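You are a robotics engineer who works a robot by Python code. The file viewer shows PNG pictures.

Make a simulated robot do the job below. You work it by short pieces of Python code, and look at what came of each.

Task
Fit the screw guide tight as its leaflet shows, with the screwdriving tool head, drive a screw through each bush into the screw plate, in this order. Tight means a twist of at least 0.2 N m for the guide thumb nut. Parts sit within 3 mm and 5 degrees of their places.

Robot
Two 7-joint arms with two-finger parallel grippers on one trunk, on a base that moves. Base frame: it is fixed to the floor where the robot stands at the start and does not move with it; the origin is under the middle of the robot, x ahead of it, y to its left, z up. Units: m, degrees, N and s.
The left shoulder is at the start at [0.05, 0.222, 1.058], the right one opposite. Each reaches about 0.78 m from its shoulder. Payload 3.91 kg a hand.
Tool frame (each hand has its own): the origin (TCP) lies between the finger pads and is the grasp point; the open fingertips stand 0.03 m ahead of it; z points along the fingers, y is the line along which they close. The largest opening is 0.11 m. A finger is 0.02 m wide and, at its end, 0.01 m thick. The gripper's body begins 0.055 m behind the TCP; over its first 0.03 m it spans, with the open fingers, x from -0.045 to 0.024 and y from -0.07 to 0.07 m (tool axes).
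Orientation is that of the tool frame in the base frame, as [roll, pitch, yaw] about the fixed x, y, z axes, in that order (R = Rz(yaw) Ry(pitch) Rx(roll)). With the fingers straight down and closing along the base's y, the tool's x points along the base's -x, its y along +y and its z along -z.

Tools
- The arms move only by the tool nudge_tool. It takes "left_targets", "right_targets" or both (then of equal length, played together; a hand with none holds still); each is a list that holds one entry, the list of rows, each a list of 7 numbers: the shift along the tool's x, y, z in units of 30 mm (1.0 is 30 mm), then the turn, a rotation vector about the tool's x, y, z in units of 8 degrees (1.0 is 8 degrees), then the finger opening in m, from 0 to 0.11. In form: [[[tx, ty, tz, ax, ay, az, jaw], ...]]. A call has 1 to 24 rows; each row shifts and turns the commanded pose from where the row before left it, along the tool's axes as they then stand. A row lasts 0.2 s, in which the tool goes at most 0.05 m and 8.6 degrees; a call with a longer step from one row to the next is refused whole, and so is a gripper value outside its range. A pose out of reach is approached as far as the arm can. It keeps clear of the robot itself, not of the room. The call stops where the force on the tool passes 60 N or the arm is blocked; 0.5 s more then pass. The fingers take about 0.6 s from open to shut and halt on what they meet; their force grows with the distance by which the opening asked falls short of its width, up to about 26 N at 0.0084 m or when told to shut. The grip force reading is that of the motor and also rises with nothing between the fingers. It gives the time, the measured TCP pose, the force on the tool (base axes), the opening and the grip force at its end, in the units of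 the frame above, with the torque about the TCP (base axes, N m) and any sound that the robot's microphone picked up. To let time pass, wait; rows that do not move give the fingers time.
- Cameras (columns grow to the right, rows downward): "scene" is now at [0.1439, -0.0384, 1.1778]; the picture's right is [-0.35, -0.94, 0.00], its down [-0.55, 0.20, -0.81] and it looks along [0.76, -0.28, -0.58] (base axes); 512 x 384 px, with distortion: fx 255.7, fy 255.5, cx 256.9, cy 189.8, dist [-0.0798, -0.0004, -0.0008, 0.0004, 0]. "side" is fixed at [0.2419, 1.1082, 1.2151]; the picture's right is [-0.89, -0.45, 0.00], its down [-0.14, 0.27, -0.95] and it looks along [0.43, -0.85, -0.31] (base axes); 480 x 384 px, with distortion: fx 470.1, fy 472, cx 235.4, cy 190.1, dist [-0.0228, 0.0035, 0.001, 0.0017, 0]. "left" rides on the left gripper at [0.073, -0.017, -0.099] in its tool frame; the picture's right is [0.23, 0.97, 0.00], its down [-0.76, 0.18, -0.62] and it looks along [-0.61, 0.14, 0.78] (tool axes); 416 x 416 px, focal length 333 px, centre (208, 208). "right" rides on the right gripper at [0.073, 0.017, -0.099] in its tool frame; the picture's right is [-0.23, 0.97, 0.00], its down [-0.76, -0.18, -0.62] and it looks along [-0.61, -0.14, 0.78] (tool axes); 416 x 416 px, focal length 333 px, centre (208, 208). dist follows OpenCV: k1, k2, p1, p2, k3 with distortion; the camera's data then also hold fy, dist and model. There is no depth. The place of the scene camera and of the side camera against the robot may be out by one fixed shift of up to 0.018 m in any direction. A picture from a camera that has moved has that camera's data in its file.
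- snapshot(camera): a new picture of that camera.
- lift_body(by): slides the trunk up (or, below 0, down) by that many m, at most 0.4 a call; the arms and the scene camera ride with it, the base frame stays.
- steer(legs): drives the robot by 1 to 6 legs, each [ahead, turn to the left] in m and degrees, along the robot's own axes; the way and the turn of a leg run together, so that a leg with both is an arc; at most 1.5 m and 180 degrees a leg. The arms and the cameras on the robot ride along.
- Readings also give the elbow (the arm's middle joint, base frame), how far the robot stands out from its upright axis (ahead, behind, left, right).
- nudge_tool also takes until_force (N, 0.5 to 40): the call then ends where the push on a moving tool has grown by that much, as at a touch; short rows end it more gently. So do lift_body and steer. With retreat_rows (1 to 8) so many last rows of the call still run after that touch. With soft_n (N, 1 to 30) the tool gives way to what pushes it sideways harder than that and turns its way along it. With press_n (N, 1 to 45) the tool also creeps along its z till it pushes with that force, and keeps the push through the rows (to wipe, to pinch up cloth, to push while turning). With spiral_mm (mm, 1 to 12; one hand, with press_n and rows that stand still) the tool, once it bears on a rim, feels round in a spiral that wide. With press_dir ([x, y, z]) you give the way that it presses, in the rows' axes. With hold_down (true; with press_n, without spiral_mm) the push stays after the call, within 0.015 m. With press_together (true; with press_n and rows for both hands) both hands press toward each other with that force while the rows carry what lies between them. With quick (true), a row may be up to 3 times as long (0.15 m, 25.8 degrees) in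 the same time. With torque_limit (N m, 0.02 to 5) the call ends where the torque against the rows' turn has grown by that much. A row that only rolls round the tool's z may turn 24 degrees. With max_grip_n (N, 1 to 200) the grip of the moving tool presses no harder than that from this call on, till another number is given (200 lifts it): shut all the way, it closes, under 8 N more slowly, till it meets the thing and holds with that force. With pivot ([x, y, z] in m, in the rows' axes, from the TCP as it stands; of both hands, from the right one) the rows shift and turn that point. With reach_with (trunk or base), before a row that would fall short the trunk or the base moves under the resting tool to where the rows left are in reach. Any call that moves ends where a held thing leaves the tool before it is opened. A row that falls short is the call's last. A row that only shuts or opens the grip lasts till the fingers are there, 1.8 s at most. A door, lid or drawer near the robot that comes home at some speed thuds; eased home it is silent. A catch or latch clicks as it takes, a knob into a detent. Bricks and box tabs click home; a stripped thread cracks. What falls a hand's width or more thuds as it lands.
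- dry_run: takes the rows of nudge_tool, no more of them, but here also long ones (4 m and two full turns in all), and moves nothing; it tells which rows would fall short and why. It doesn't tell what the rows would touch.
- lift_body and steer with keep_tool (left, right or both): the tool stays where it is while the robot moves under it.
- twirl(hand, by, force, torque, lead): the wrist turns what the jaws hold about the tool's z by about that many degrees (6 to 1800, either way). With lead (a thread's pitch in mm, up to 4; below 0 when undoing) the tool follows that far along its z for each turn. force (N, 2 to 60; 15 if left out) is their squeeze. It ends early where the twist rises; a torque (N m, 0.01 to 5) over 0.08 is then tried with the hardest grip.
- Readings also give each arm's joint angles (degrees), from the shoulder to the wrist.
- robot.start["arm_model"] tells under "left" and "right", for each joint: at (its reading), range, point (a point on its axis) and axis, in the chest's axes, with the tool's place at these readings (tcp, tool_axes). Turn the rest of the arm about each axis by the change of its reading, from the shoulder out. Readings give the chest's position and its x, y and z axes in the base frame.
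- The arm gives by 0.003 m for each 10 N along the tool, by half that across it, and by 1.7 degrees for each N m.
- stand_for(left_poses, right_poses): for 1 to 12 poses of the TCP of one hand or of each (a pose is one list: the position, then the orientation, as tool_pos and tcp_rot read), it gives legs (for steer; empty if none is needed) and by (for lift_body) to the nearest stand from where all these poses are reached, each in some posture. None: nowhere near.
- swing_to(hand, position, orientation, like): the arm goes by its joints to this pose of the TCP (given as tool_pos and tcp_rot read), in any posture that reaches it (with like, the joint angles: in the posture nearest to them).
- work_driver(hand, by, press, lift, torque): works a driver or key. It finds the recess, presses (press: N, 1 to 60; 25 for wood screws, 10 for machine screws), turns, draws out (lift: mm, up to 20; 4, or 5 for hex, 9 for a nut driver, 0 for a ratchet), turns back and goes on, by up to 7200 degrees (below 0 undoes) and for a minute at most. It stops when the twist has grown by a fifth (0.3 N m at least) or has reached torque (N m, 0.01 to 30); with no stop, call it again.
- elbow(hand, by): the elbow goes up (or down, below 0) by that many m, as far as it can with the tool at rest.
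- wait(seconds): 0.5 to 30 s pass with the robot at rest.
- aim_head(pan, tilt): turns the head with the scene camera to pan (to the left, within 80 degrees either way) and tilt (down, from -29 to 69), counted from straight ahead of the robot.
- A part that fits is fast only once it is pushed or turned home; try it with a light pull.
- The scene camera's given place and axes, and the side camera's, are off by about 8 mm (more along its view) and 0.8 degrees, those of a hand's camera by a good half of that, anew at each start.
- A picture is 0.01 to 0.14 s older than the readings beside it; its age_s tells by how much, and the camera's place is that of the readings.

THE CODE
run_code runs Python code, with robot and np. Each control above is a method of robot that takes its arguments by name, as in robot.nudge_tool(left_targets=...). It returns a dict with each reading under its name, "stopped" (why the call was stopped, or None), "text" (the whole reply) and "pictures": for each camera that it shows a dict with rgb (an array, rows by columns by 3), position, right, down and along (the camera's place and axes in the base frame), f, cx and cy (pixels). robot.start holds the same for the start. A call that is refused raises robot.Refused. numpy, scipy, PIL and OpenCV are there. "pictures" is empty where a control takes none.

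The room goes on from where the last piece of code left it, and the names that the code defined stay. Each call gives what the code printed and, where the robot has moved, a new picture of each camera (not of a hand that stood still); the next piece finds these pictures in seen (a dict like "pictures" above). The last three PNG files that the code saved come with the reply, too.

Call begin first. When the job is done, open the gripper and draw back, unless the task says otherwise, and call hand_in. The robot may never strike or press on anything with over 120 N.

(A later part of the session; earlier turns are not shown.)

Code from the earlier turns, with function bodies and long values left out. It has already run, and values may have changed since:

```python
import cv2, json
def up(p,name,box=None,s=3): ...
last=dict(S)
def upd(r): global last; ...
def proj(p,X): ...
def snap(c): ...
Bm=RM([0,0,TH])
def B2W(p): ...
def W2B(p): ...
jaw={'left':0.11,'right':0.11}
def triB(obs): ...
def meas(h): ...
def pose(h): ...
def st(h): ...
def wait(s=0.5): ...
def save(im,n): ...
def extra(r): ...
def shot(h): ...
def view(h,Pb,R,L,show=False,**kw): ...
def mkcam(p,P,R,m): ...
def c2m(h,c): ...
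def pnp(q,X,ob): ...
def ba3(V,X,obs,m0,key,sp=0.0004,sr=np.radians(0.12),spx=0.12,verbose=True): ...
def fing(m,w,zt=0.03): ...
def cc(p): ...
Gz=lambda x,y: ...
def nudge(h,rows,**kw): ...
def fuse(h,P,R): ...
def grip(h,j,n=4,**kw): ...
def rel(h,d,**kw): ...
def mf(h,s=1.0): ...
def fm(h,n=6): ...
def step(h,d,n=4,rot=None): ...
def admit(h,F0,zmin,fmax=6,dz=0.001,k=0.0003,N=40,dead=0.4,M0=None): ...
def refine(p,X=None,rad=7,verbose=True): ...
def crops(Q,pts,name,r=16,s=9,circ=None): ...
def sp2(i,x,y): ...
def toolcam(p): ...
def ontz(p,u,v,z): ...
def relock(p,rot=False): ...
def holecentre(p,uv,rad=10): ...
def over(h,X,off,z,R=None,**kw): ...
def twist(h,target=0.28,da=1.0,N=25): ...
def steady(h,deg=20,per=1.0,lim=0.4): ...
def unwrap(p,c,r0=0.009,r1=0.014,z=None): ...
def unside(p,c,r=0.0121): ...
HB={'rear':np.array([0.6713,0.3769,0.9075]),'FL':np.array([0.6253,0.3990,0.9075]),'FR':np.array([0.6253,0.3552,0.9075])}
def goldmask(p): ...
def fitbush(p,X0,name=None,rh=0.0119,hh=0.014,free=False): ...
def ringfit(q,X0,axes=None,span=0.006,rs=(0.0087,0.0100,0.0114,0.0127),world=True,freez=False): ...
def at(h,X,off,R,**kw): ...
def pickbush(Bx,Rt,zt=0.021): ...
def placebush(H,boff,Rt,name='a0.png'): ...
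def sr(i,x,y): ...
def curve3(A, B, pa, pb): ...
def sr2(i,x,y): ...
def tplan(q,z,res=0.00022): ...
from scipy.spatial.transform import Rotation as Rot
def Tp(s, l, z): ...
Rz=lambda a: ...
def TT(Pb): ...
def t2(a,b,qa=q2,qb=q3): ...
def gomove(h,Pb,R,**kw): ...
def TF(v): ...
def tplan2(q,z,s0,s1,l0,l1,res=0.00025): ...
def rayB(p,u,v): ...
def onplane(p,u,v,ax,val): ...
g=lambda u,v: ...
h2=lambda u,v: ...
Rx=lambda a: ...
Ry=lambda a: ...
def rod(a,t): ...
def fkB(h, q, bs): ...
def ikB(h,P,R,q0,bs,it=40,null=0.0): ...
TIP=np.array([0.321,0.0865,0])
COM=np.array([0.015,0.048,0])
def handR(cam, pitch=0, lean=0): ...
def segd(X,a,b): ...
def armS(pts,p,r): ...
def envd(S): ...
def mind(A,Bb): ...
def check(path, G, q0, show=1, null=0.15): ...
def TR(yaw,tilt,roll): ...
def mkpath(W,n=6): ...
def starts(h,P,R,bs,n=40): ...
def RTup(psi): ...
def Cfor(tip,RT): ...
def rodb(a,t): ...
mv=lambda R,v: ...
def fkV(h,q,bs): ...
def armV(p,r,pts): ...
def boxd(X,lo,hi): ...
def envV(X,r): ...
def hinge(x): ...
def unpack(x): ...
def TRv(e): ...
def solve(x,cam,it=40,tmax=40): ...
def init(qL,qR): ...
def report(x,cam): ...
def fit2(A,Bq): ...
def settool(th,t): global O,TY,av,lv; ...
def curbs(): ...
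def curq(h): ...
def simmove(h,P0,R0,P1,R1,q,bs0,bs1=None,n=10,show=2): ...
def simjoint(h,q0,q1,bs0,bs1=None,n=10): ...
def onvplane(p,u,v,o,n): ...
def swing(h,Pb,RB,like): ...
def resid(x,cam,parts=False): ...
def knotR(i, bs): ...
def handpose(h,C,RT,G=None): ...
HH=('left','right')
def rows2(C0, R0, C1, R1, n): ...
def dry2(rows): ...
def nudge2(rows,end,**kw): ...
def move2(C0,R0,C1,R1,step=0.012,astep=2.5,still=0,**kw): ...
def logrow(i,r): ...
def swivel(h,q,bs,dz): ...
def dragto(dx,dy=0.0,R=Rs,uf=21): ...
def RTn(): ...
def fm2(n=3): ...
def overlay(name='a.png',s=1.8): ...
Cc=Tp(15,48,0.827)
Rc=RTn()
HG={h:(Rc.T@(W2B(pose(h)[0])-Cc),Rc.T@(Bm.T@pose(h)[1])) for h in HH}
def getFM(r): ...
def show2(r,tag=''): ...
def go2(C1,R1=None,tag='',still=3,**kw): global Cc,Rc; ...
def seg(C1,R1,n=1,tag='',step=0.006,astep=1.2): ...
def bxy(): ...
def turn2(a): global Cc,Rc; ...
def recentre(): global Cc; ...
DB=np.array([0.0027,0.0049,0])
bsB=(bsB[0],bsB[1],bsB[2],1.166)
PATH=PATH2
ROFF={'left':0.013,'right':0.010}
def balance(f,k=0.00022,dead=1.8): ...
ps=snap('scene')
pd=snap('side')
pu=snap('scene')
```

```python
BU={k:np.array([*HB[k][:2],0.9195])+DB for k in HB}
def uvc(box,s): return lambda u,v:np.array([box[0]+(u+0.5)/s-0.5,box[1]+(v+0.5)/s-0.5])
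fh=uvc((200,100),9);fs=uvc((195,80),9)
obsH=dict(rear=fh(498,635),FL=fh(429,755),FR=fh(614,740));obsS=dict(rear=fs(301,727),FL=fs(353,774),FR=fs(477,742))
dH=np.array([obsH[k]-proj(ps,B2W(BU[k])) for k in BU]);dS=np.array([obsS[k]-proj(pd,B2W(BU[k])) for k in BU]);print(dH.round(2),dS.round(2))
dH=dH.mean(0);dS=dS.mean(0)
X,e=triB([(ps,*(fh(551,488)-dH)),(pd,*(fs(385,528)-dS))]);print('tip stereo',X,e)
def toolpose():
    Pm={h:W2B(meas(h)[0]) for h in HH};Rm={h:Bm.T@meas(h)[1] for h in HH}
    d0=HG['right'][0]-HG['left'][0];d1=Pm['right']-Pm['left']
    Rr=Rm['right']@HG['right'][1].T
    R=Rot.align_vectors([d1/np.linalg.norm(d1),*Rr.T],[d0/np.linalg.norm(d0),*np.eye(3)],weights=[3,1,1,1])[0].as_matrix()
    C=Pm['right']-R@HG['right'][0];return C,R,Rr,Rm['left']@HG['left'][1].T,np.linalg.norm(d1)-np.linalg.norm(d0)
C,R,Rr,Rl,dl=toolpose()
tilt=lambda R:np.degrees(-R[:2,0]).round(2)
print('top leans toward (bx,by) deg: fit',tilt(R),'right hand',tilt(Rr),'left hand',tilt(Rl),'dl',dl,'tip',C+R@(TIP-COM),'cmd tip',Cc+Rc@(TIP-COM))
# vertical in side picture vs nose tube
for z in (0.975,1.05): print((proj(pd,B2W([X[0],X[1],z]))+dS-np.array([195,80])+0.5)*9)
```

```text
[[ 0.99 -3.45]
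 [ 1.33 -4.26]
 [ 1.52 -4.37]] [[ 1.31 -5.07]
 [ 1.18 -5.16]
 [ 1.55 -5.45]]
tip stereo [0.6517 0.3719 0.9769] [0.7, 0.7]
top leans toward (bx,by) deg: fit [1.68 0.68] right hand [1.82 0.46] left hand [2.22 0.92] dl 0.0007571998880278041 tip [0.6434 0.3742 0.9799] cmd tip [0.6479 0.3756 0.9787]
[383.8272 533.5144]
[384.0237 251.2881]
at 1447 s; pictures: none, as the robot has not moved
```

```python
TIPc=Rc.T@(X-Cc)   # tip in the commanded body frame
def tipc(): return Cc+Rc@TIPc
def tipto(T,rot=None,**kw):
    R1=Rc if rot is None else Rot.from_rotvec(np.radians(rot)).as_matrix()@Rc
    return go2(np.array(T)-R1@TIPc,R1,**kw)
PATH.append((Cc.copy(),Rc.copy()))
f=tipto([*BU['rear'][:2],0.955],rot=[0.55,-1.4,0],step=0.004,tag='a')
f=tipto([*BU['rear'][:2],0.932],step=0.004,tag='b')
C,R,Rr,Rl,dl=toolpose();print(tilt(R),tilt(Rr),tilt(Rl),C+R@(TIP-COM))
def look(bush='rear',zs=(0.9195,)):
    ps=snap('scene');pd=snap('side');ims=[]
    for p,d,r_,s in ((ps,dH,24,14),(pd,dS,24,14)):
        c=proj(p,B2W(BU[bush]))+d;x0,y0=int(c[0])-r_,int(c[1])-r_-6
        im=cv2.resize(np.ascontiguousarray(p['rgb'][y0:y0+2*r_,x0:x0+2*r_]),None,fx=s,fy=s,interpolation=cv2.INTER_CUBIC)
        for Xp,col in [(BU[k],(0,255,0)) for k in BU]+[(tipc(),(255,0,0)),(tipc()+[0,0,0.025],(255,0,0))]:
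            u=(proj(p,B2W(Xp))+d-[x0,y0]+0.5)*s-0.5;cv2.drawMarker(im,(int(u[0]),int(u[1])),col,cv2.MARKER_CROSS,11,1)
        ims.append(im)
    save(np.hstack(ims),'a.png');return ps,pd
ps,pd=look()
```

```text
a t1449 l F[15.1  1.4 -3.4] M[ 0.09 -0.26 -0.02] e[ 1.   0.6 -8.4] w37.8 | r F[19.5 -3.6  3. ] M[ 0.21 -0.24  0.6 ] e[-1.4  0.6 -1.8] w29.1 | sum [  0.1   2.5 -34.6] None
b t1451 l F[15.5  0.3 -2.9] M[ 0.12 -0.34  0.06] e[ 1.4  0.3 -7.5] w37.8 | r F[18.7 -3.   3.2] M[ 0.16 -0.2   0.58] e[-0.8  1.2 -2.5] w29.2 | sum [ -0.7   2.4 -34.2] None
[0.03 0.13] [ 0.19 -0.05] [0.86 0.55] [0.6674 0.3832 0.934 ]
at 1451 s; pictures: scene, right, left, side, a.png
```

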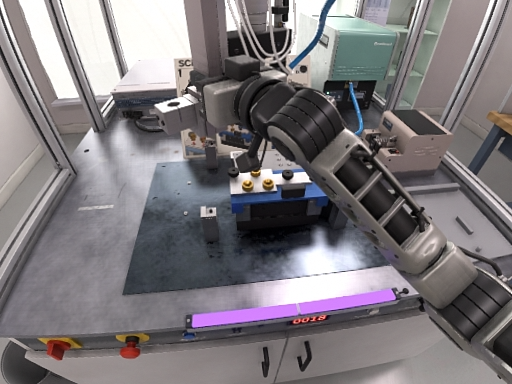

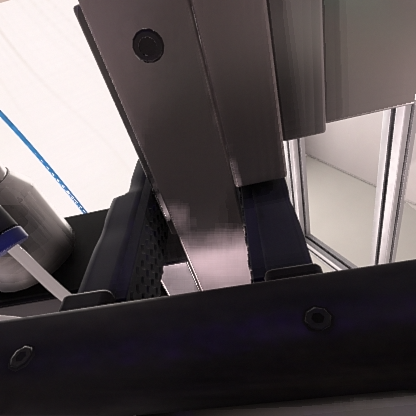

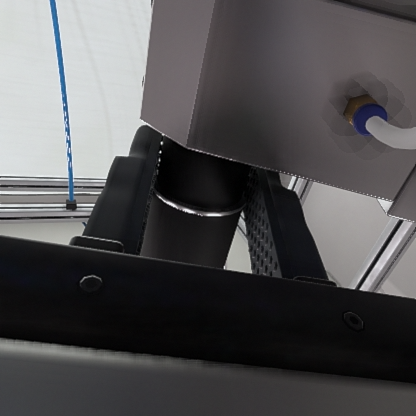

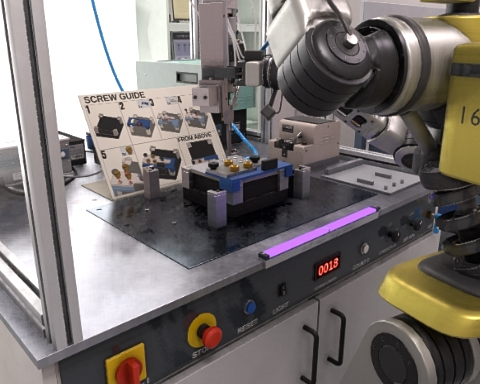

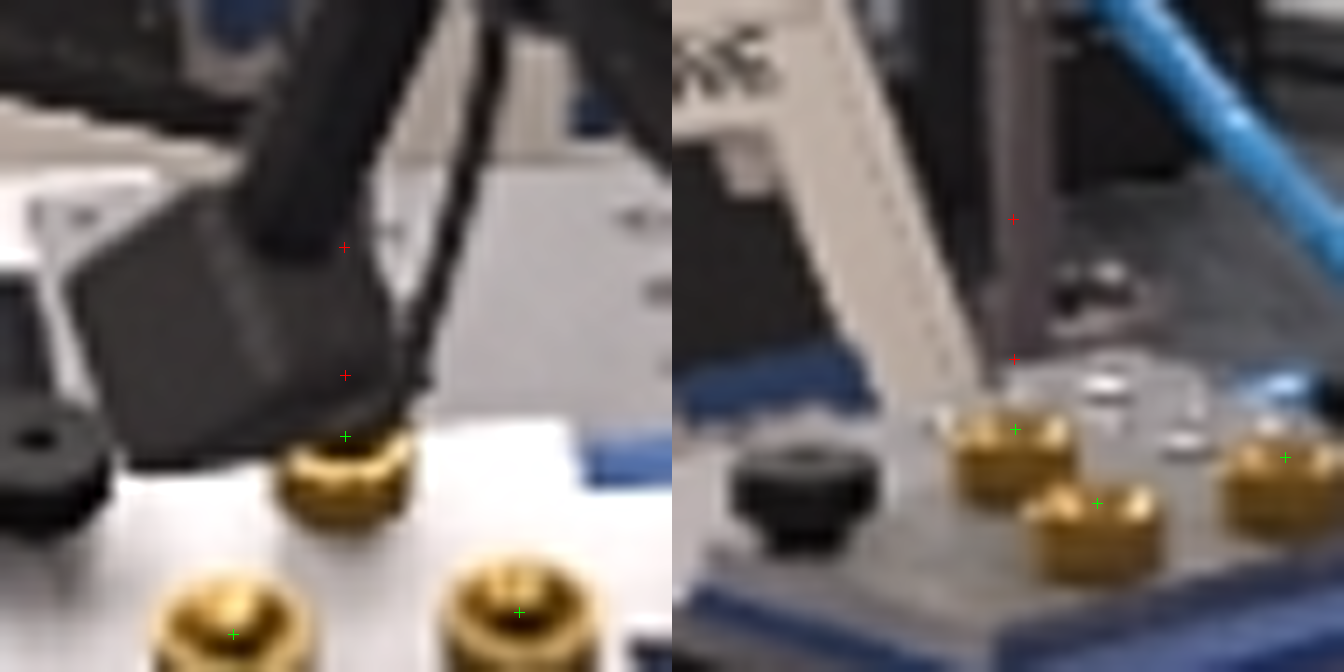

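```python
def ftot(f): return f['left'][0]+f['right'][0]
def mtot(f,P): return sum(np.cross(W2B(pose(h)[0])-P,f[h][0])+f[h][1] for h in HH)
def quiet2(C1,R1=None,still=3,**kw):
    global Cc,Rc
    R1=Rc if R1 is None else R1
    a=np.degrees(Rot.from_matrix(Rc.T@R1).magnitude());n=int(np.clip(np.ceil(max(np.linalg.norm(np.array(C1)-Cc)/0.003,a/0.7)),1,20))
    rows,end=rows2(Cc,Rc,np.array(C1,float),R1,n)
    for h in HH: rows[h]+=[[0,0,0,0,0,0,float(jaw[h])]]*still
    r=nudge2(rows,end,**kw);Cc,Rc=np.array(C1,float),R1
    if r['stopped']: raise Exception(r['stopped'])
    return r
def descend(zmin,fmax,dz=0.002,N=30,k=0.0005):
    for i in range(N):
        if i==0: d=np.zeros(3)
        r=quiet2(Cc+d);f=getFM(r);dF=ftot(f)-FB;zm=np.mean([W2B(meas(h)[0]-pose(h)[0])[2] for h in HH])
        print('t%.0f'%r['t'],'tip',tipc().round(4),'dF',dF.round(1),'dM',(mtot(f,tipc())-MB).round(2),'Fz L/R %.1f %.1f'%(f['left'][0][2],f['right'][0][2]),'ez %.1f'%(zm*1000))
        lat=np.clip(np.where(np.abs(dF[:2])>0.7,dF[:2],0)*k,-0.001,0.001)
        if dF[2]>fmax or tipc()[2]<=zmin: break
        d=np.r_[lat,-dz]
    return dF
f=tipto([*(BU['rear'][:2]+[0.0007,0.0007]),0.926],step=0.003,tag='c')
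f=fm2(3);FB=ftot(f);MB=mtot(f,tipc());print(FB,MB)
dF=descend(0.895,3.5)
ps,pd=look()
```

```text
> the left forearm leant on something, up to 4 N
c t1452 l F[16.   0.6 -2.5] M[ 0.09 -0.26  0.05] e[ 0.8 -1.  -6.6] w37.8 | r F[19.  -2.7  3.1] M[ 0.25 -0.19  0.55] e[-0.9  2.2 -0.6] w29.2 | sum [ -0.7   1.8 -35.1] None
[ -1.0084   2.3129 -34.44  ] [-2.5232 -1.0816 -0.1891]
t1454 tip [0.6747 0.3825 0.926 ] dF [ 0.3 -0.  -0.3] dM [0.14 0.02 0.01] Fz L/R -15.9 -18.7 ez 0.1
t1455 tip [0.6747 0.3825 0.924 ] dF [-0.7  0.3 -0.7] dM [-0.02 -0.38  0.03] Fz L/R -16.4 -18.7 ez 0.7
t1456 tip [0.6747 0.3825 0.922 ] dF [-0.1 -0.8 -0.3] dM [ 0.38 -0.08  0.06] Fz L/R -16.2 -18.5 ez 0.2
t1457 tip [0.6747 0.3821 0.92  ] dF [-0.3 -1.2 -0.5] dM [ 0.47 -0.2   0.06] Fz L/R -16.3 -18.6 ez -0.7
t1458 tip [0.6747 0.3815 0.918 ] dF [ 0.4 -2.6  0.3] dM [1.39 0.13 0.18] Fz L/R -15.5 -18.6 ez 0.1
t1459 tip [0.6747 0.3805 0.916 ] dF [ 2.1 -3.7  2.7] dM [1.41 0.07 0.02] Fz L/R -13.6 -18.2 ez 1.0
t1460 tip [0.6757 0.3795 0.914 ] dF [ 2.6 -4.1  5.6] dM [1.55 0.2  0.16] Fz L/R -12.8 -16.0 ez 2.1
at 1460 s; pictures: scene, right, left, side, a.png
```

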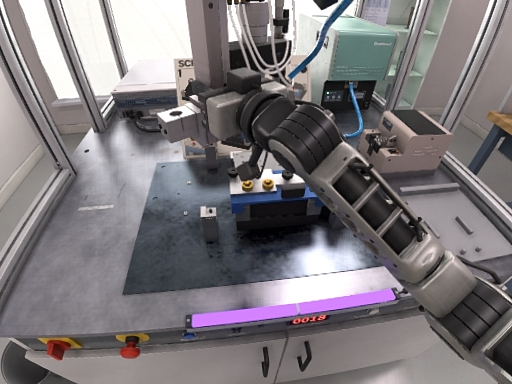

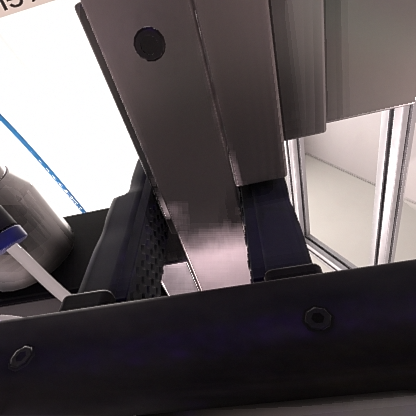

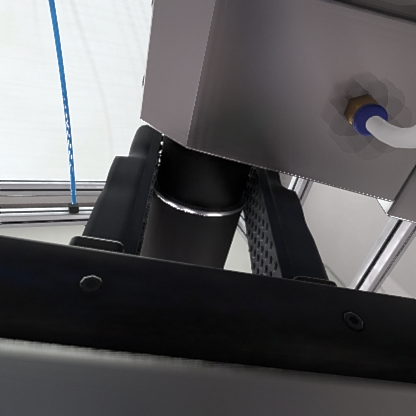

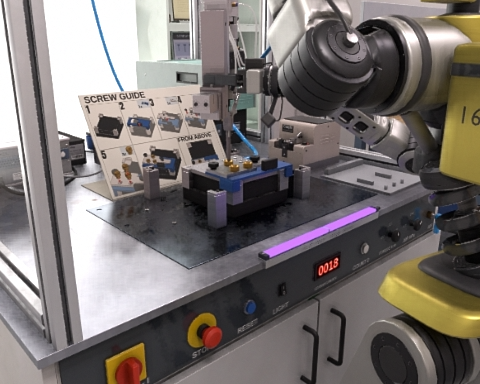

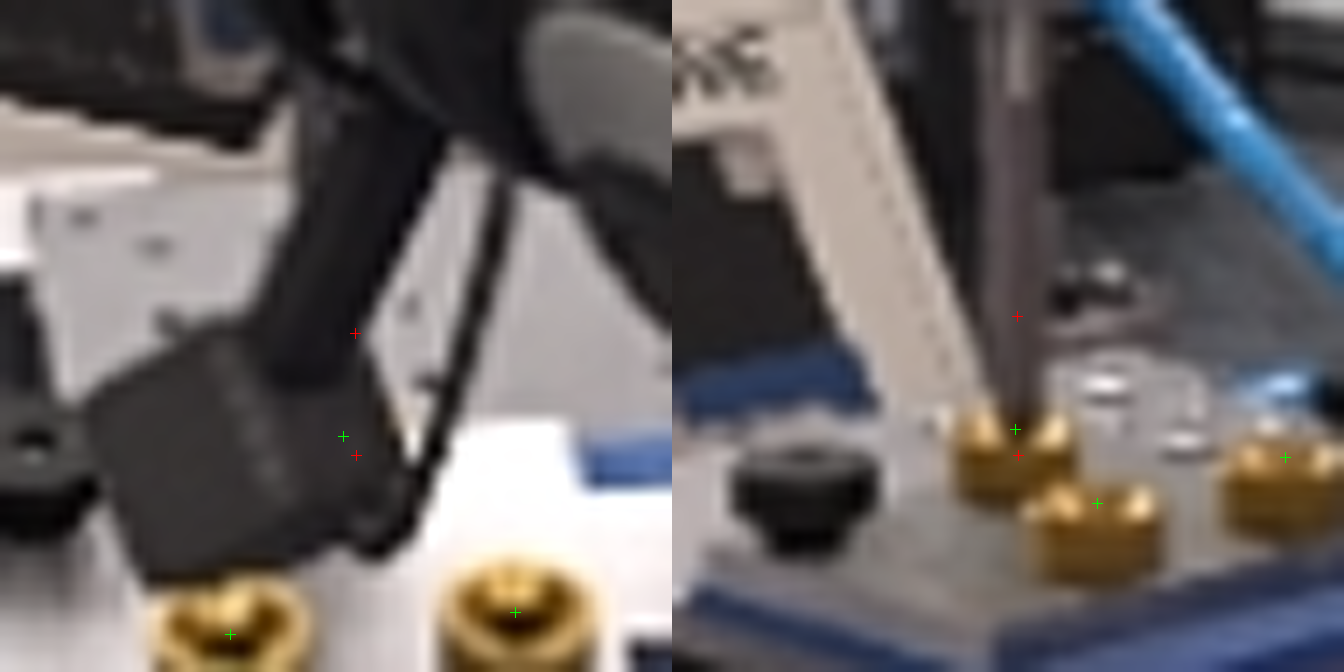

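```python
def ftip(f):
    top=tipc()+[0,0,0.40];M=mtot(f,top)-MB2;return np.array([-M[1]/0.4,M[0]/0.4,(ftot(f)-FB)[2]])
MB2=MB-np.cross([0,0,0.40],FB)
def descend(zmin,fmax,dz=0.0015,N=30,k=0.0006,hold=2.5):
    d=np.zeros(3);cnt=0
    for i in range(N):
        r=quiet2(Cc+d);f=getFM(r);dF=ftip(f);zm=np.mean([W2B(meas(h)[0]-pose(h)[0])[2] for h in HH])
        print('t%.0f'%r['t'],'tip',tipc().round(4),'Ftip',dF.round(1),'Fz L/R %.1f %.1f'%(f['left'][0][2],f['right'][0][2]),'ez %.1f'%(zm*1000))
        lat=np.clip(np.where(np.abs(dF[:2])>0.5,dF[:2],0)*k,-0.0012,0.0012)
        if dF[2]>fmax:
            cnt+=1
            if cnt>=4 or np.abs(dF[:2]).max()<0.6: break
            d=np.r_[lat,0]
        elif tipc()[2]<=zmin: break
        else: d=np.r_[lat,-dz];cnt=0
    return dF
dF=descend(0.885,4.5,N=30)
ps,pd=look()
```

```text
t1461 tip [0.6757 0.3795 0.914 ] Ftip [ 2.4 -0.2  5.9] Fz L/R -13.0 -15.5 ez 1.9
t1462 tip [0.6769 0.3795 0.914 ] Ftip [ 1.8 -1.   4.9] Fz L/R -12.4 -17.2 ez 2.3
t1463 tip [0.678  0.3789 0.914 ] Ftip [1.4 0.3 2.7] Fz L/R -13.6 -18.2 ez 2.0
t1464 tip [0.6788 0.3789 0.9125] Ftip [2.8 0.1 2.1] Fz L/R -14.4 -18.0 ez 0.6
t1465 tip [0.68   0.3789 0.911 ] Ftip [1.8 0.4 1.4] Fz L/R -15.7 -17.4 ez 1.5
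t1466 tip [0.6811 0.3789 0.9095] Ftip [1.1 0.9 0.8] Fz L/R -16.6 -17.0 ez 1.7
t1467 tip [0.6817 0.3795 0.908 ] Ftip [ 1.2 -0.2  1.9] Fz L/R -15.6 -17.0 ez 1.6
t1468 tip [0.6824 0.3795 0.9065] Ftip [ 1.4 -0.7  1.6] Fz L/R -15.8 -17.0 ez 1.4
t1469 tip [0.6833 0.379  0.905 ] Ftip [ 0.8 -1.   0.5] Fz L/R -16.3 -17.7 ez 0.7
t1470 tip [0.6838 0.3784 0.9035] Ftip [ 1.2 -0.5  1.1] Fz L/R -15.7 -17.7 ez 0.5
t1471 tip [0.6845 0.3784 0.902 ] Ftip [ 0.3 -0.3  0.9] Fz L/R -15.3 -18.2 ez 0.7
t1472 tip [0.6845 0.3784 0.9005] Ftip [0.3 0.5 0.5] Fz L/R -16.1 -17.9 ez 1.2
t1473 tip [0.6845 0.3784 0.899 ] Ftip [ 0.4  0.6 -0.1] Fz L/R -16.7 -17.8 ez 0.6
t1474 tip [0.6845 0.3788 0.8975] Ftip [ 0.5 -0.3  1.1] Fz L/R -16.2 -17.1 ez 0.5
t1474 tip [0.6848 0.3788 0.896 ] Ftip [-0.  -0.9  0.8] Fz L/R -16.3 -17.4 ez 0.4
t1475 tip [0.6848 0.3782 0.8945] Ftip [ 0.2 -0.2  0.5] Fz L/R -16.8 -17.1 ez 0.8
   > the left forearm leant on something, up to 4 N
t1476 tip [0.6848 0.3782 0.893 ] Ftip [ 0.3 -0.2  0.5] Fz L/R -16.2 -17.7 ez 0.8
   > the left forearm leant on something, up to 4 N
t1477 tip [0.6848 0.3782 0.8915] Ftip [ 0.2 -0.8  1.1] Fz L/R -16.0 -17.4 ez 1.2
   > the left forearm leant on something, up to 5 N
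t1478 tip [0.6848 0.3777 0.89  ] Ftip [0.4 0.  1. ] Fz L/R -15.6 -17.8 ez 0.8
   > the left forearm leant on something, up to 6 N
t1479 tip [0.6848 0.3777 0.8885] Ftip [-0.1  0.4  1.5] Fz L/R -15.3 -17.6 ez 0.9
   > the left forearm leant on something, up to 6 N
t1480 tip [0.6848 0.3777 0.887 ] Ftip [-0.1  0.1  3.4] Fz L/R -14.6 -16.5 ez 1.4
   > the left forearm leant on something, up to 7 N
t1481 tip [0.6848 0.3777 0.8855] Ftip [-0.3  0.3  6.9] Fz L/R -12.8 -14.7 ez 2.4
at 1481 s; pictures: scene, right, left, side, a.png
```

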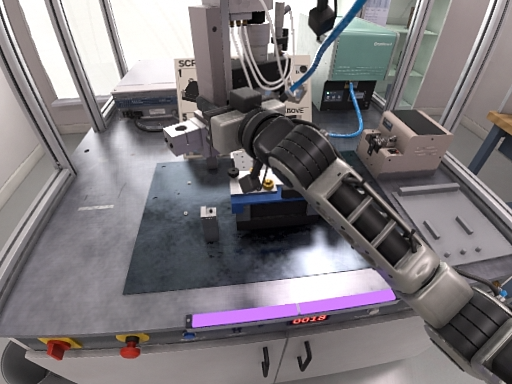

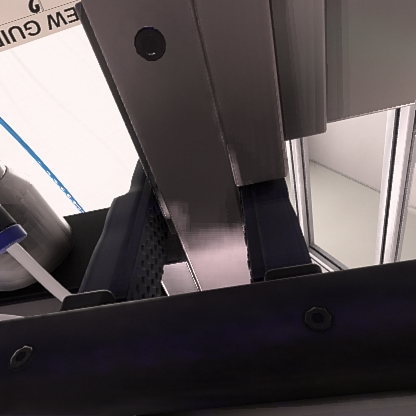

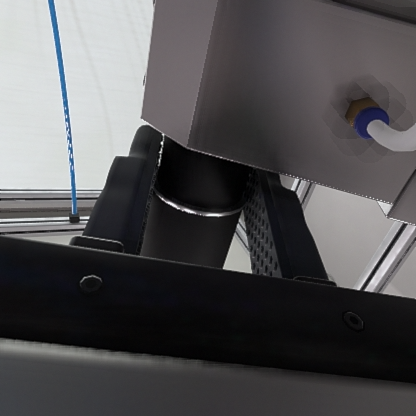

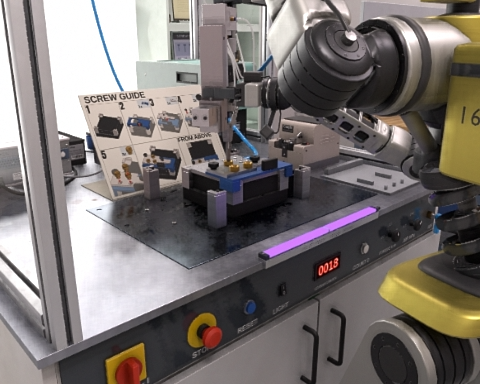

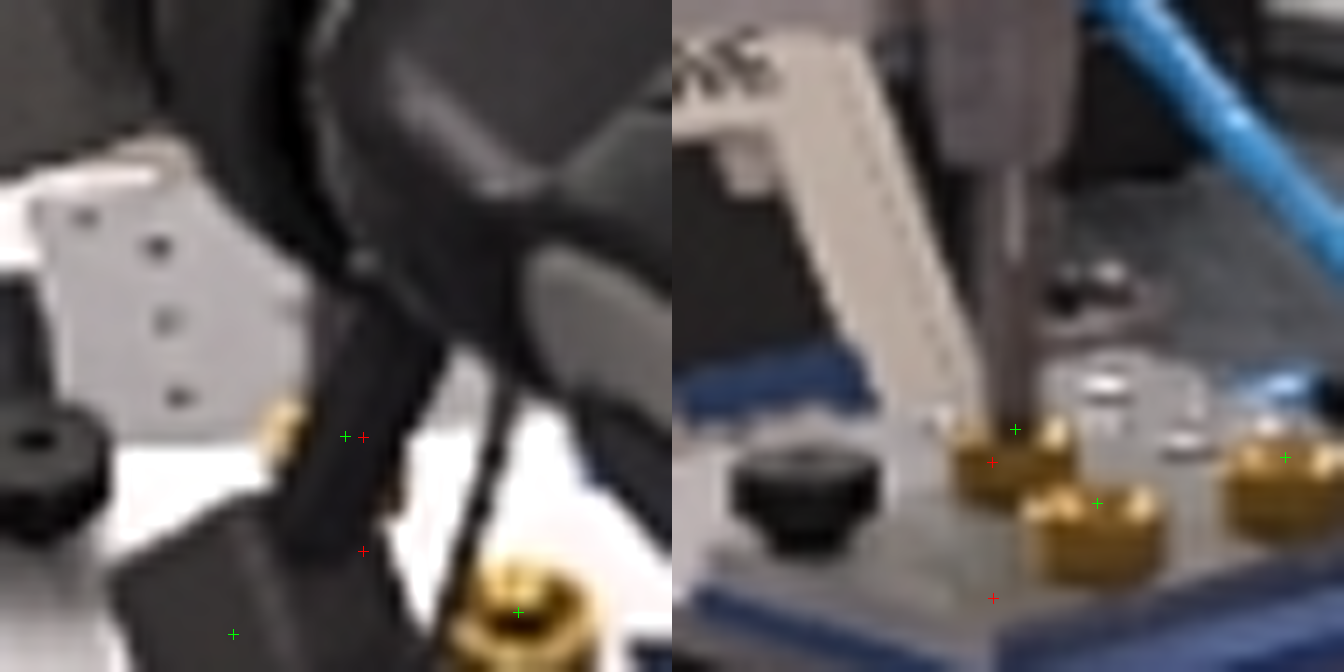

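```python
print(last['text']);st('left');st('right');print(W2B(last['left_elbow']),W2B(last['right_elbow']))
r=upd(robot.aim_head(pan=10,tilt=-5));pu=snap('scene');up(pu,'a.png',None,2.4)
r=upd(robot.aim_head(pan=45,tilt=-10));pu2=snap('scene');up(pu2,'b.png',None,2.4)
r=upd(robot.aim_head(pan=8,tilt=42))
```

```text
t: 1480.8
left_tool_pos: [0.752, 0.1166, 1.295]
left_tcp_rot: [178.0, 83.5, 177.5]
left_force: [-0.1, -0.7, -11.3]
left_mean force: [-0.07, -0.31, -12.84]
left_moment: [0.11, 0.25, 0.0]
left_grip_width: 0.0378
left_gripper_force: 25.9
left_joint angles: [138.6, -3.9, -129.4, 78.5, -114.6, 86.8, -72.9]
left_elbow: [0.5476, 0.3981, 1.3872]
right_tool_pos: [0.7395, 0.1967, 1.0976]
right_tcp_rot: [114.4, 89.3, 123.8]
right_force: [-1.2, 0.8, -14.9]
right_mean force: [-1.66, 0.53, -14.67]
right_moment: [-0.5, 0.21, -0.27]
right_grip_width: 0.0292
right_gripper_force: 26.1
right_joint angles: [43.5, 3.1, -50.4, 97.7, 7.0, -34.8, 28.6]
right_elbow: [0.3162, 0.0605, 0.9672]
left joints allow a turn about the tool's z of: [100.0, -270.0]
right joints allow a turn about the tool's z of: [70.0, -340.0]
the left forearm leant on something, up to 7 N
trunk travel left (down, up): [-0.416, 0.066]
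robot x, y, heading: [0.2298, 0.3959, -35.2]
stands out: [0.629, 0.293, 0.293, 0.293]
chest position: [0.2309, 0.3931, 1.1748]
chest axes: [[0.8156, -0.5786, -0.0031], [0.5786, 0.8156, -0.0013], [0.0033, -0.0007, 1.0]]
head pan, tilt: [8.0, 42.0]
stops so far: 3
left B [0.659  0.3725 1.2947] meas-est [3.4 2.2 0.3] z [ 0.934  0.343 -0.096] yaw 20.17 F [  0.2  -0.7 -11.3] M [0.01 0.27 0.  ] w 0.0378 gf 25.9 q [138, -3, -129, 78, -114, 86, -72] gap 0.31 stop None
right B [0.6256 0.4458 1.0932] meas-est [-3.2 -0.7  4.4] z [0.864 0.503 0.014] yaw 30.22 F [ -1.4   0.3 -14.9] M [-0.54  0.02 -0.27] w 0.0292 gf 26.1 q [43, 3, -50, 97, 7, -34, 28] gap 0.424 stop None
[0.3717 0.5658 1.3872] [0.2745 0.1683 0.9672]
at 1485 s; pictures: scene, side, a.png, b.png
```

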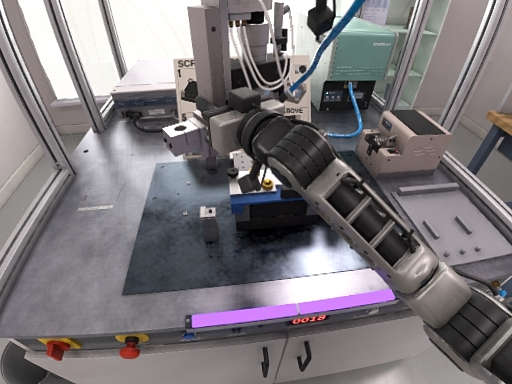

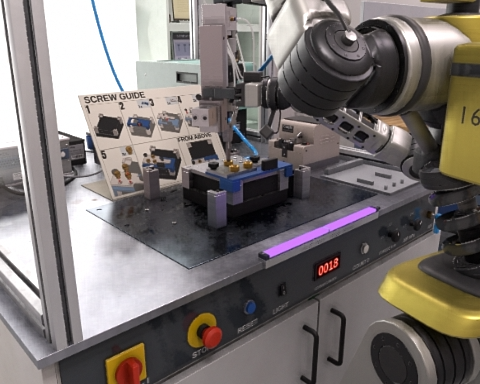

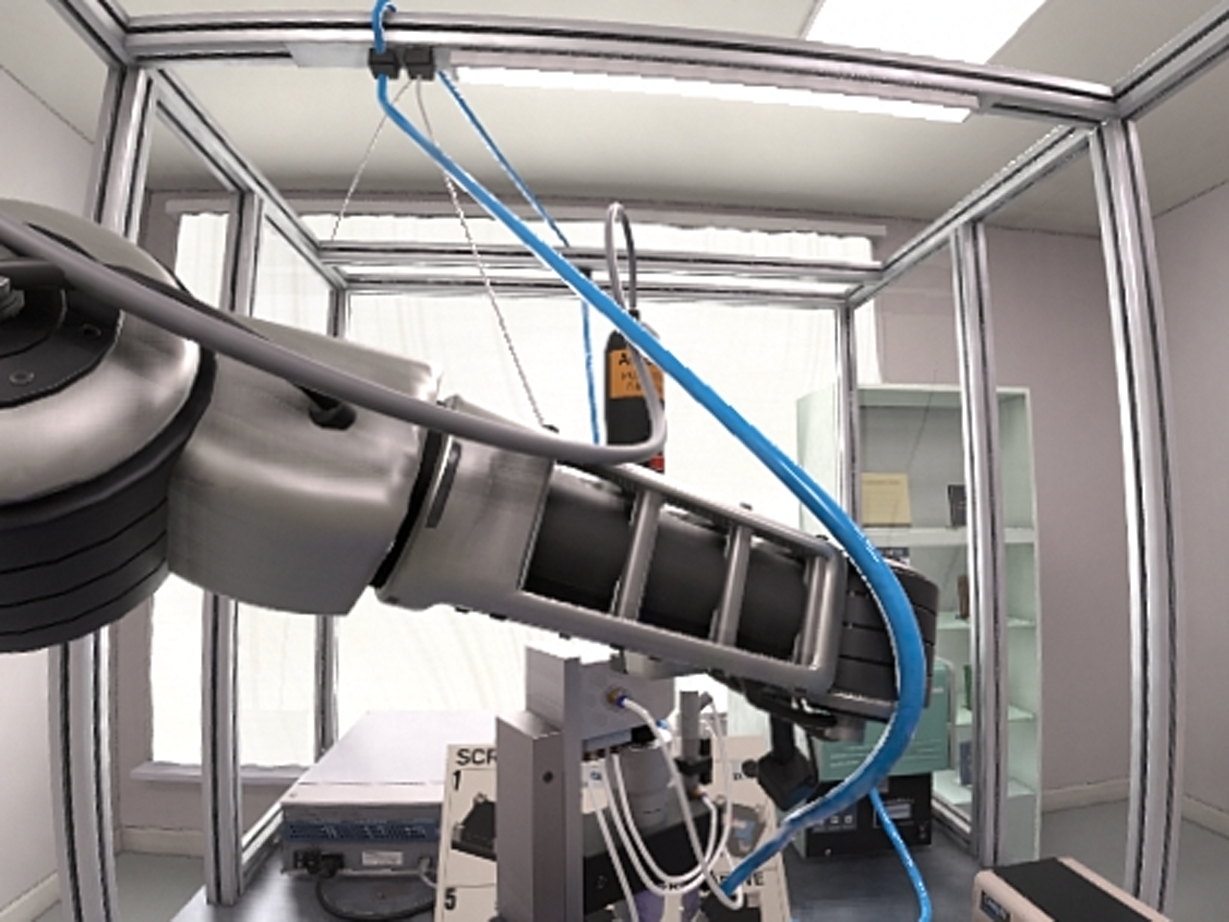

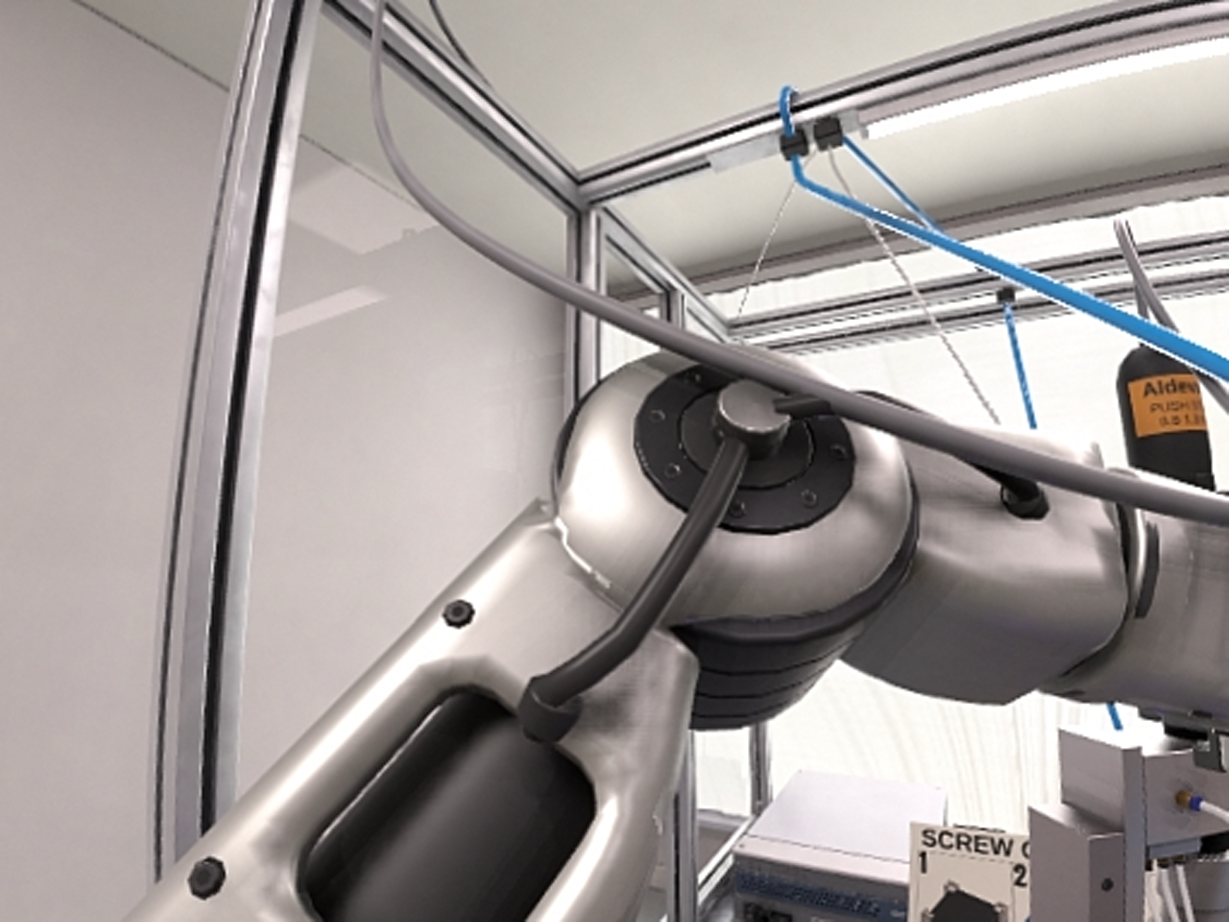

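```python
C,R,Rr,Rl,dl=toolpose();print(tilt(R),tilt(Rr),tilt(Rl),C+R@(TIP-COM),dl)
def counter(name='b.png'):
    pd=snap('side');up(pd,name,(300,245,360,290),8);return pd
def press(fmax,dz=0.0015,N=25):
    for i in range(N):
        r=quiet2(Cc+[0,0,-dz],still=4);f=getFM(r);dF=ftip(f);zm=np.mean([W2B(meas(h)[0])[2] for h in HH])
        print('t%.1f'%r['t'],'tip',tipc().round(4),'Ftip',dF.round(1),'Fz L/R %.1f %.1f'%(f['left'][0][2],f['right'][0][2]),'z %.4f'%zm,'Mz %.2f'%((mtot(f,tipc())-MB)[2]))
        if dF[2]>fmax or 'sound' in r['text'] or 'heard' in r['text']: break
    return r
r=press(30)
pd=counter()
```

```text
[ 0.67 -0.23] [ 0.63 -0.51] [ 0.55 -0.06] [0.6702 0.3796 0.8901] -0.0008752150052825092
   > the left forearm leant on something, up to 8 N
t1486.4 tip [0.6848 0.3777 0.884 ] Ftip [-0.7  0.4  8.3] Fz L/R -12.5 -13.7 z 1.1943 Mz -0.01
   > the left forearm leant on something, up to 8 N
t1487.5 tip [0.6848 0.3777 0.8825] Ftip [-1.   0.1  9.2] Fz L/R -11.7 -13.5 z 1.1935 Mz 0.03
   > the left forearm leant on something, up to 9 N
t1488.6 tip [0.6848 0.3777 0.881 ] Ftip [-0.9  0.3 10. ] Fz L/R -11.7 -12.7 z 1.1921 Mz -0.00
   > the left forearm leant on something, up to 10 N
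t1489.7 tip [0.6848 0.3777 0.8795] Ftip [-0.2 -0.2 11.5] Fz L/R -11.0 -12.0 z 1.1903 Mz -0.01
   > the left forearm leant on something, up to 11 N
t1490.8 tip [0.6848 0.3777 0.878 ] Ftip [-0.9  0.  12.7] Fz L/R -10.5 -11.1 z 1.1893 Mz -0.09
   > the left forearm leant on something, up to 13 N
t1491.9 tip [0.6848 0.3777 0.8765] Ftip [-1.4 -0.4 13.8] Fz L/R -9.6 -11.1 z 1.1873 Mz -0.10
   > the left forearm leant on something, up to 13 N
t1493.0 tip [0.6848 0.3777 0.875 ] Ftip [-1.3 -0.4 14.5] Fz L/R -8.6 -11.3 z 1.1857 Mz -0.10
   > the left forearm leant on something, up to 14 N
t1494.1 tip [0.6848 0.3777 0.8735] Ftip [-1.2 -0.3 15.8] Fz L/R -7.7 -10.9 z 1.1848 Mz -0.17
   > the left forearm leant on something, up to 16 N
t1495.2 tip [0.6848 0.3777 0.872 ] Ftip [-1.4 -0.5 17. ] Fz L/R -6.9 -10.5 z 1.1833 Mz -0.22
   > the left forearm leant on something, up to 17 N
t1496.3 tip [0.6848 0.3777 0.8705] Ftip [-1.7 -0.5 18.5] Fz L/R -6.0 -10.0 z 1.1820 Mz -0.25
   > the left forearm leant on something, up to 18 N
t1497.4 tip [0.6848 0.3777 0.869 ] Ftip [-1.8 -0.4 24.7] Fz L/R -0.7 -8.9 z 1.1820 Mz -0.29
   > the left forearm leant on something, up to 19 N
t1498.5 tip [0.6848 0.3777 0.8675] Ftip [-1.5 -0.3 30. ] Fz L/R 2.8 -7.3 z 1.1823 Mz -0.23
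   > the left forearm leant on something, up to 20 N
t1499.6 tip [0.6848 0.3777 0.866 ] Ftip [-1.5 -0.2 34.7] Fz L/R 4.8 -4.6 z 1.1825 Mz -0.37
at 1500 s; pictures: scene, right, left, side, b.png
```

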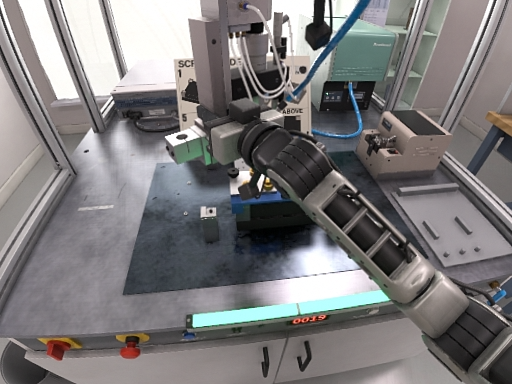

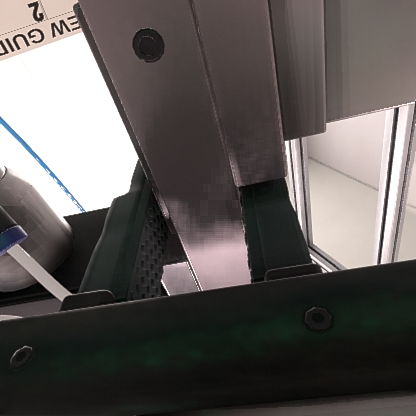

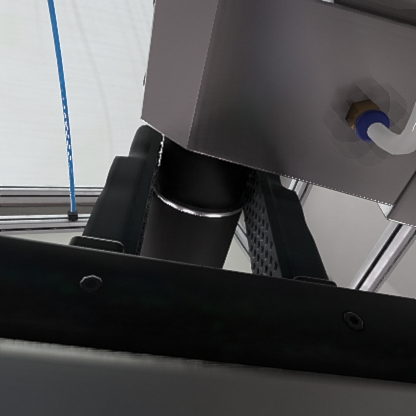

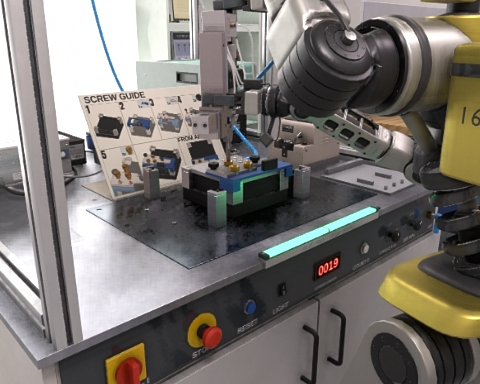

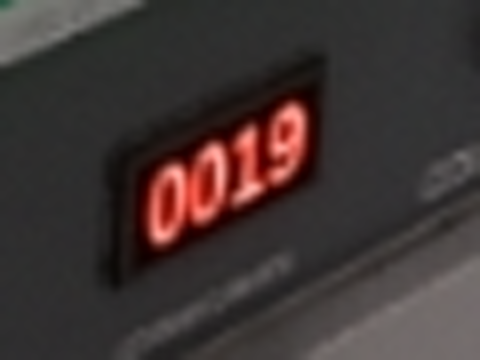

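```python
def ascend(zmax,dz=0.004,k=0.0005):
    d=np.array([0,0,dz])
    for i in range(30):
        r=quiet2(Cc+d,still=2);f=getFM(r);dF=ftip(f)
        print('t%.0f'%r['t'],'tip',tipc().round(4),'Ftip',dF.round(1),'Fz L/R %.1f %.1f'%(f['left'][0][2],f['right'][0][2]))
        if tipc()[2]>=zmax or dF[2]<-4: break
        lat=np.clip(np.where(np.abs(dF[:2])>0.9,dF[:2],0)*k,-0.001,0.001) if 0.885<tipc()[2]<0.917 else np.zeros(2)
        d=np.r_[lat,dz]
    return dF
Tin=tipc().copy()
ascend(0.93)
ps,pd=look();cur=overlay('b.png')
```

```text
> the left forearm leant on something, up to 20 N
t1500 tip [0.6848 0.3777 0.87  ] Ftip [-0.6 -0.5 23.6] Fz L/R -1.0 -9.8
   > the left forearm leant on something, up to 17 N
t1501 tip [0.6848 0.3777 0.874 ] Ftip [-1.   0.2 18.1] Fz L/R -4.8 -11.5
   > the left forearm leant on something, up to 11 N
t1502 tip [0.6848 0.3777 0.878 ] Ftip [-1.1  0.4 16.1] Fz L/R -6.7 -11.6
   > the left forearm leant on something, up to 7 N
t1503 tip [0.6848 0.3777 0.882 ] Ftip [-0.6  0.6 12.8] Fz L/R -8.6 -13.0
   > the left wrist leant on something, up to 6 N
t1504 tip [0.6848 0.3777 0.886 ] Ftip [-0.3  0.4  9.2] Fz L/R -11.5 -13.8
t1506 tip [0.6848 0.3777 0.89  ] Ftip [0.2 0.1 2. ] Fz L/R -16.8 -15.6
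t1506 tip [0.6848 0.3777 0.894 ] Ftip [-0.2 -0.2  1.2] Fz L/R -16.9 -16.3
t1508 tip [0.6848 0.3777 0.898 ] Ftip [-0.1 -0.   2. ] Fz L/R -17.2 -15.2
t1508 tip [0.6848 0.3777 0.902 ] Ftip [0.1 0.4 0.9] Fz L/R -17.5 -16.0
t1509 tip [0.6848 0.3777 0.906 ] Ftip [-0.7  1.   1.5] Fz L/R -17.6 -15.4
t1510 tip [0.6848 0.3782 0.91  ] Ftip [0.3 1.  0.2] Fz L/R -18.3 -16.0
t1511 tip [0.6848 0.3787 0.914 ] Ftip [-0.1  0.8  0.5] Fz L/R -18.1 -15.8
t1512 tip [0.6848 0.3787 0.918 ] Ftip [-0.1  1.1  0.3] Fz L/R -18.3 -15.9
t1513 tip [0.6848 0.3787 0.922 ] Ftip [-0.2  1.4  0.2] Fz L/R -17.9 -16.3
t1514 tip [0.6848 0.3787 0.926 ] Ftip [ 0.1  1.8 -0.1] Fz L/R -18.3 -16.3
t1515 tip [0.6848 0.3787 0.93  ] Ftip [ 0.3  1.5 -0.3] Fz L/R -18.1 -16.6
t1516 tip [0.6848 0.3787 0.934 ] Ftip [0.4 1.7 0.4] Fz L/R -17.9 -16.1
at 1516 s; pictures: scene, right, left, side, a.png, b.png
```

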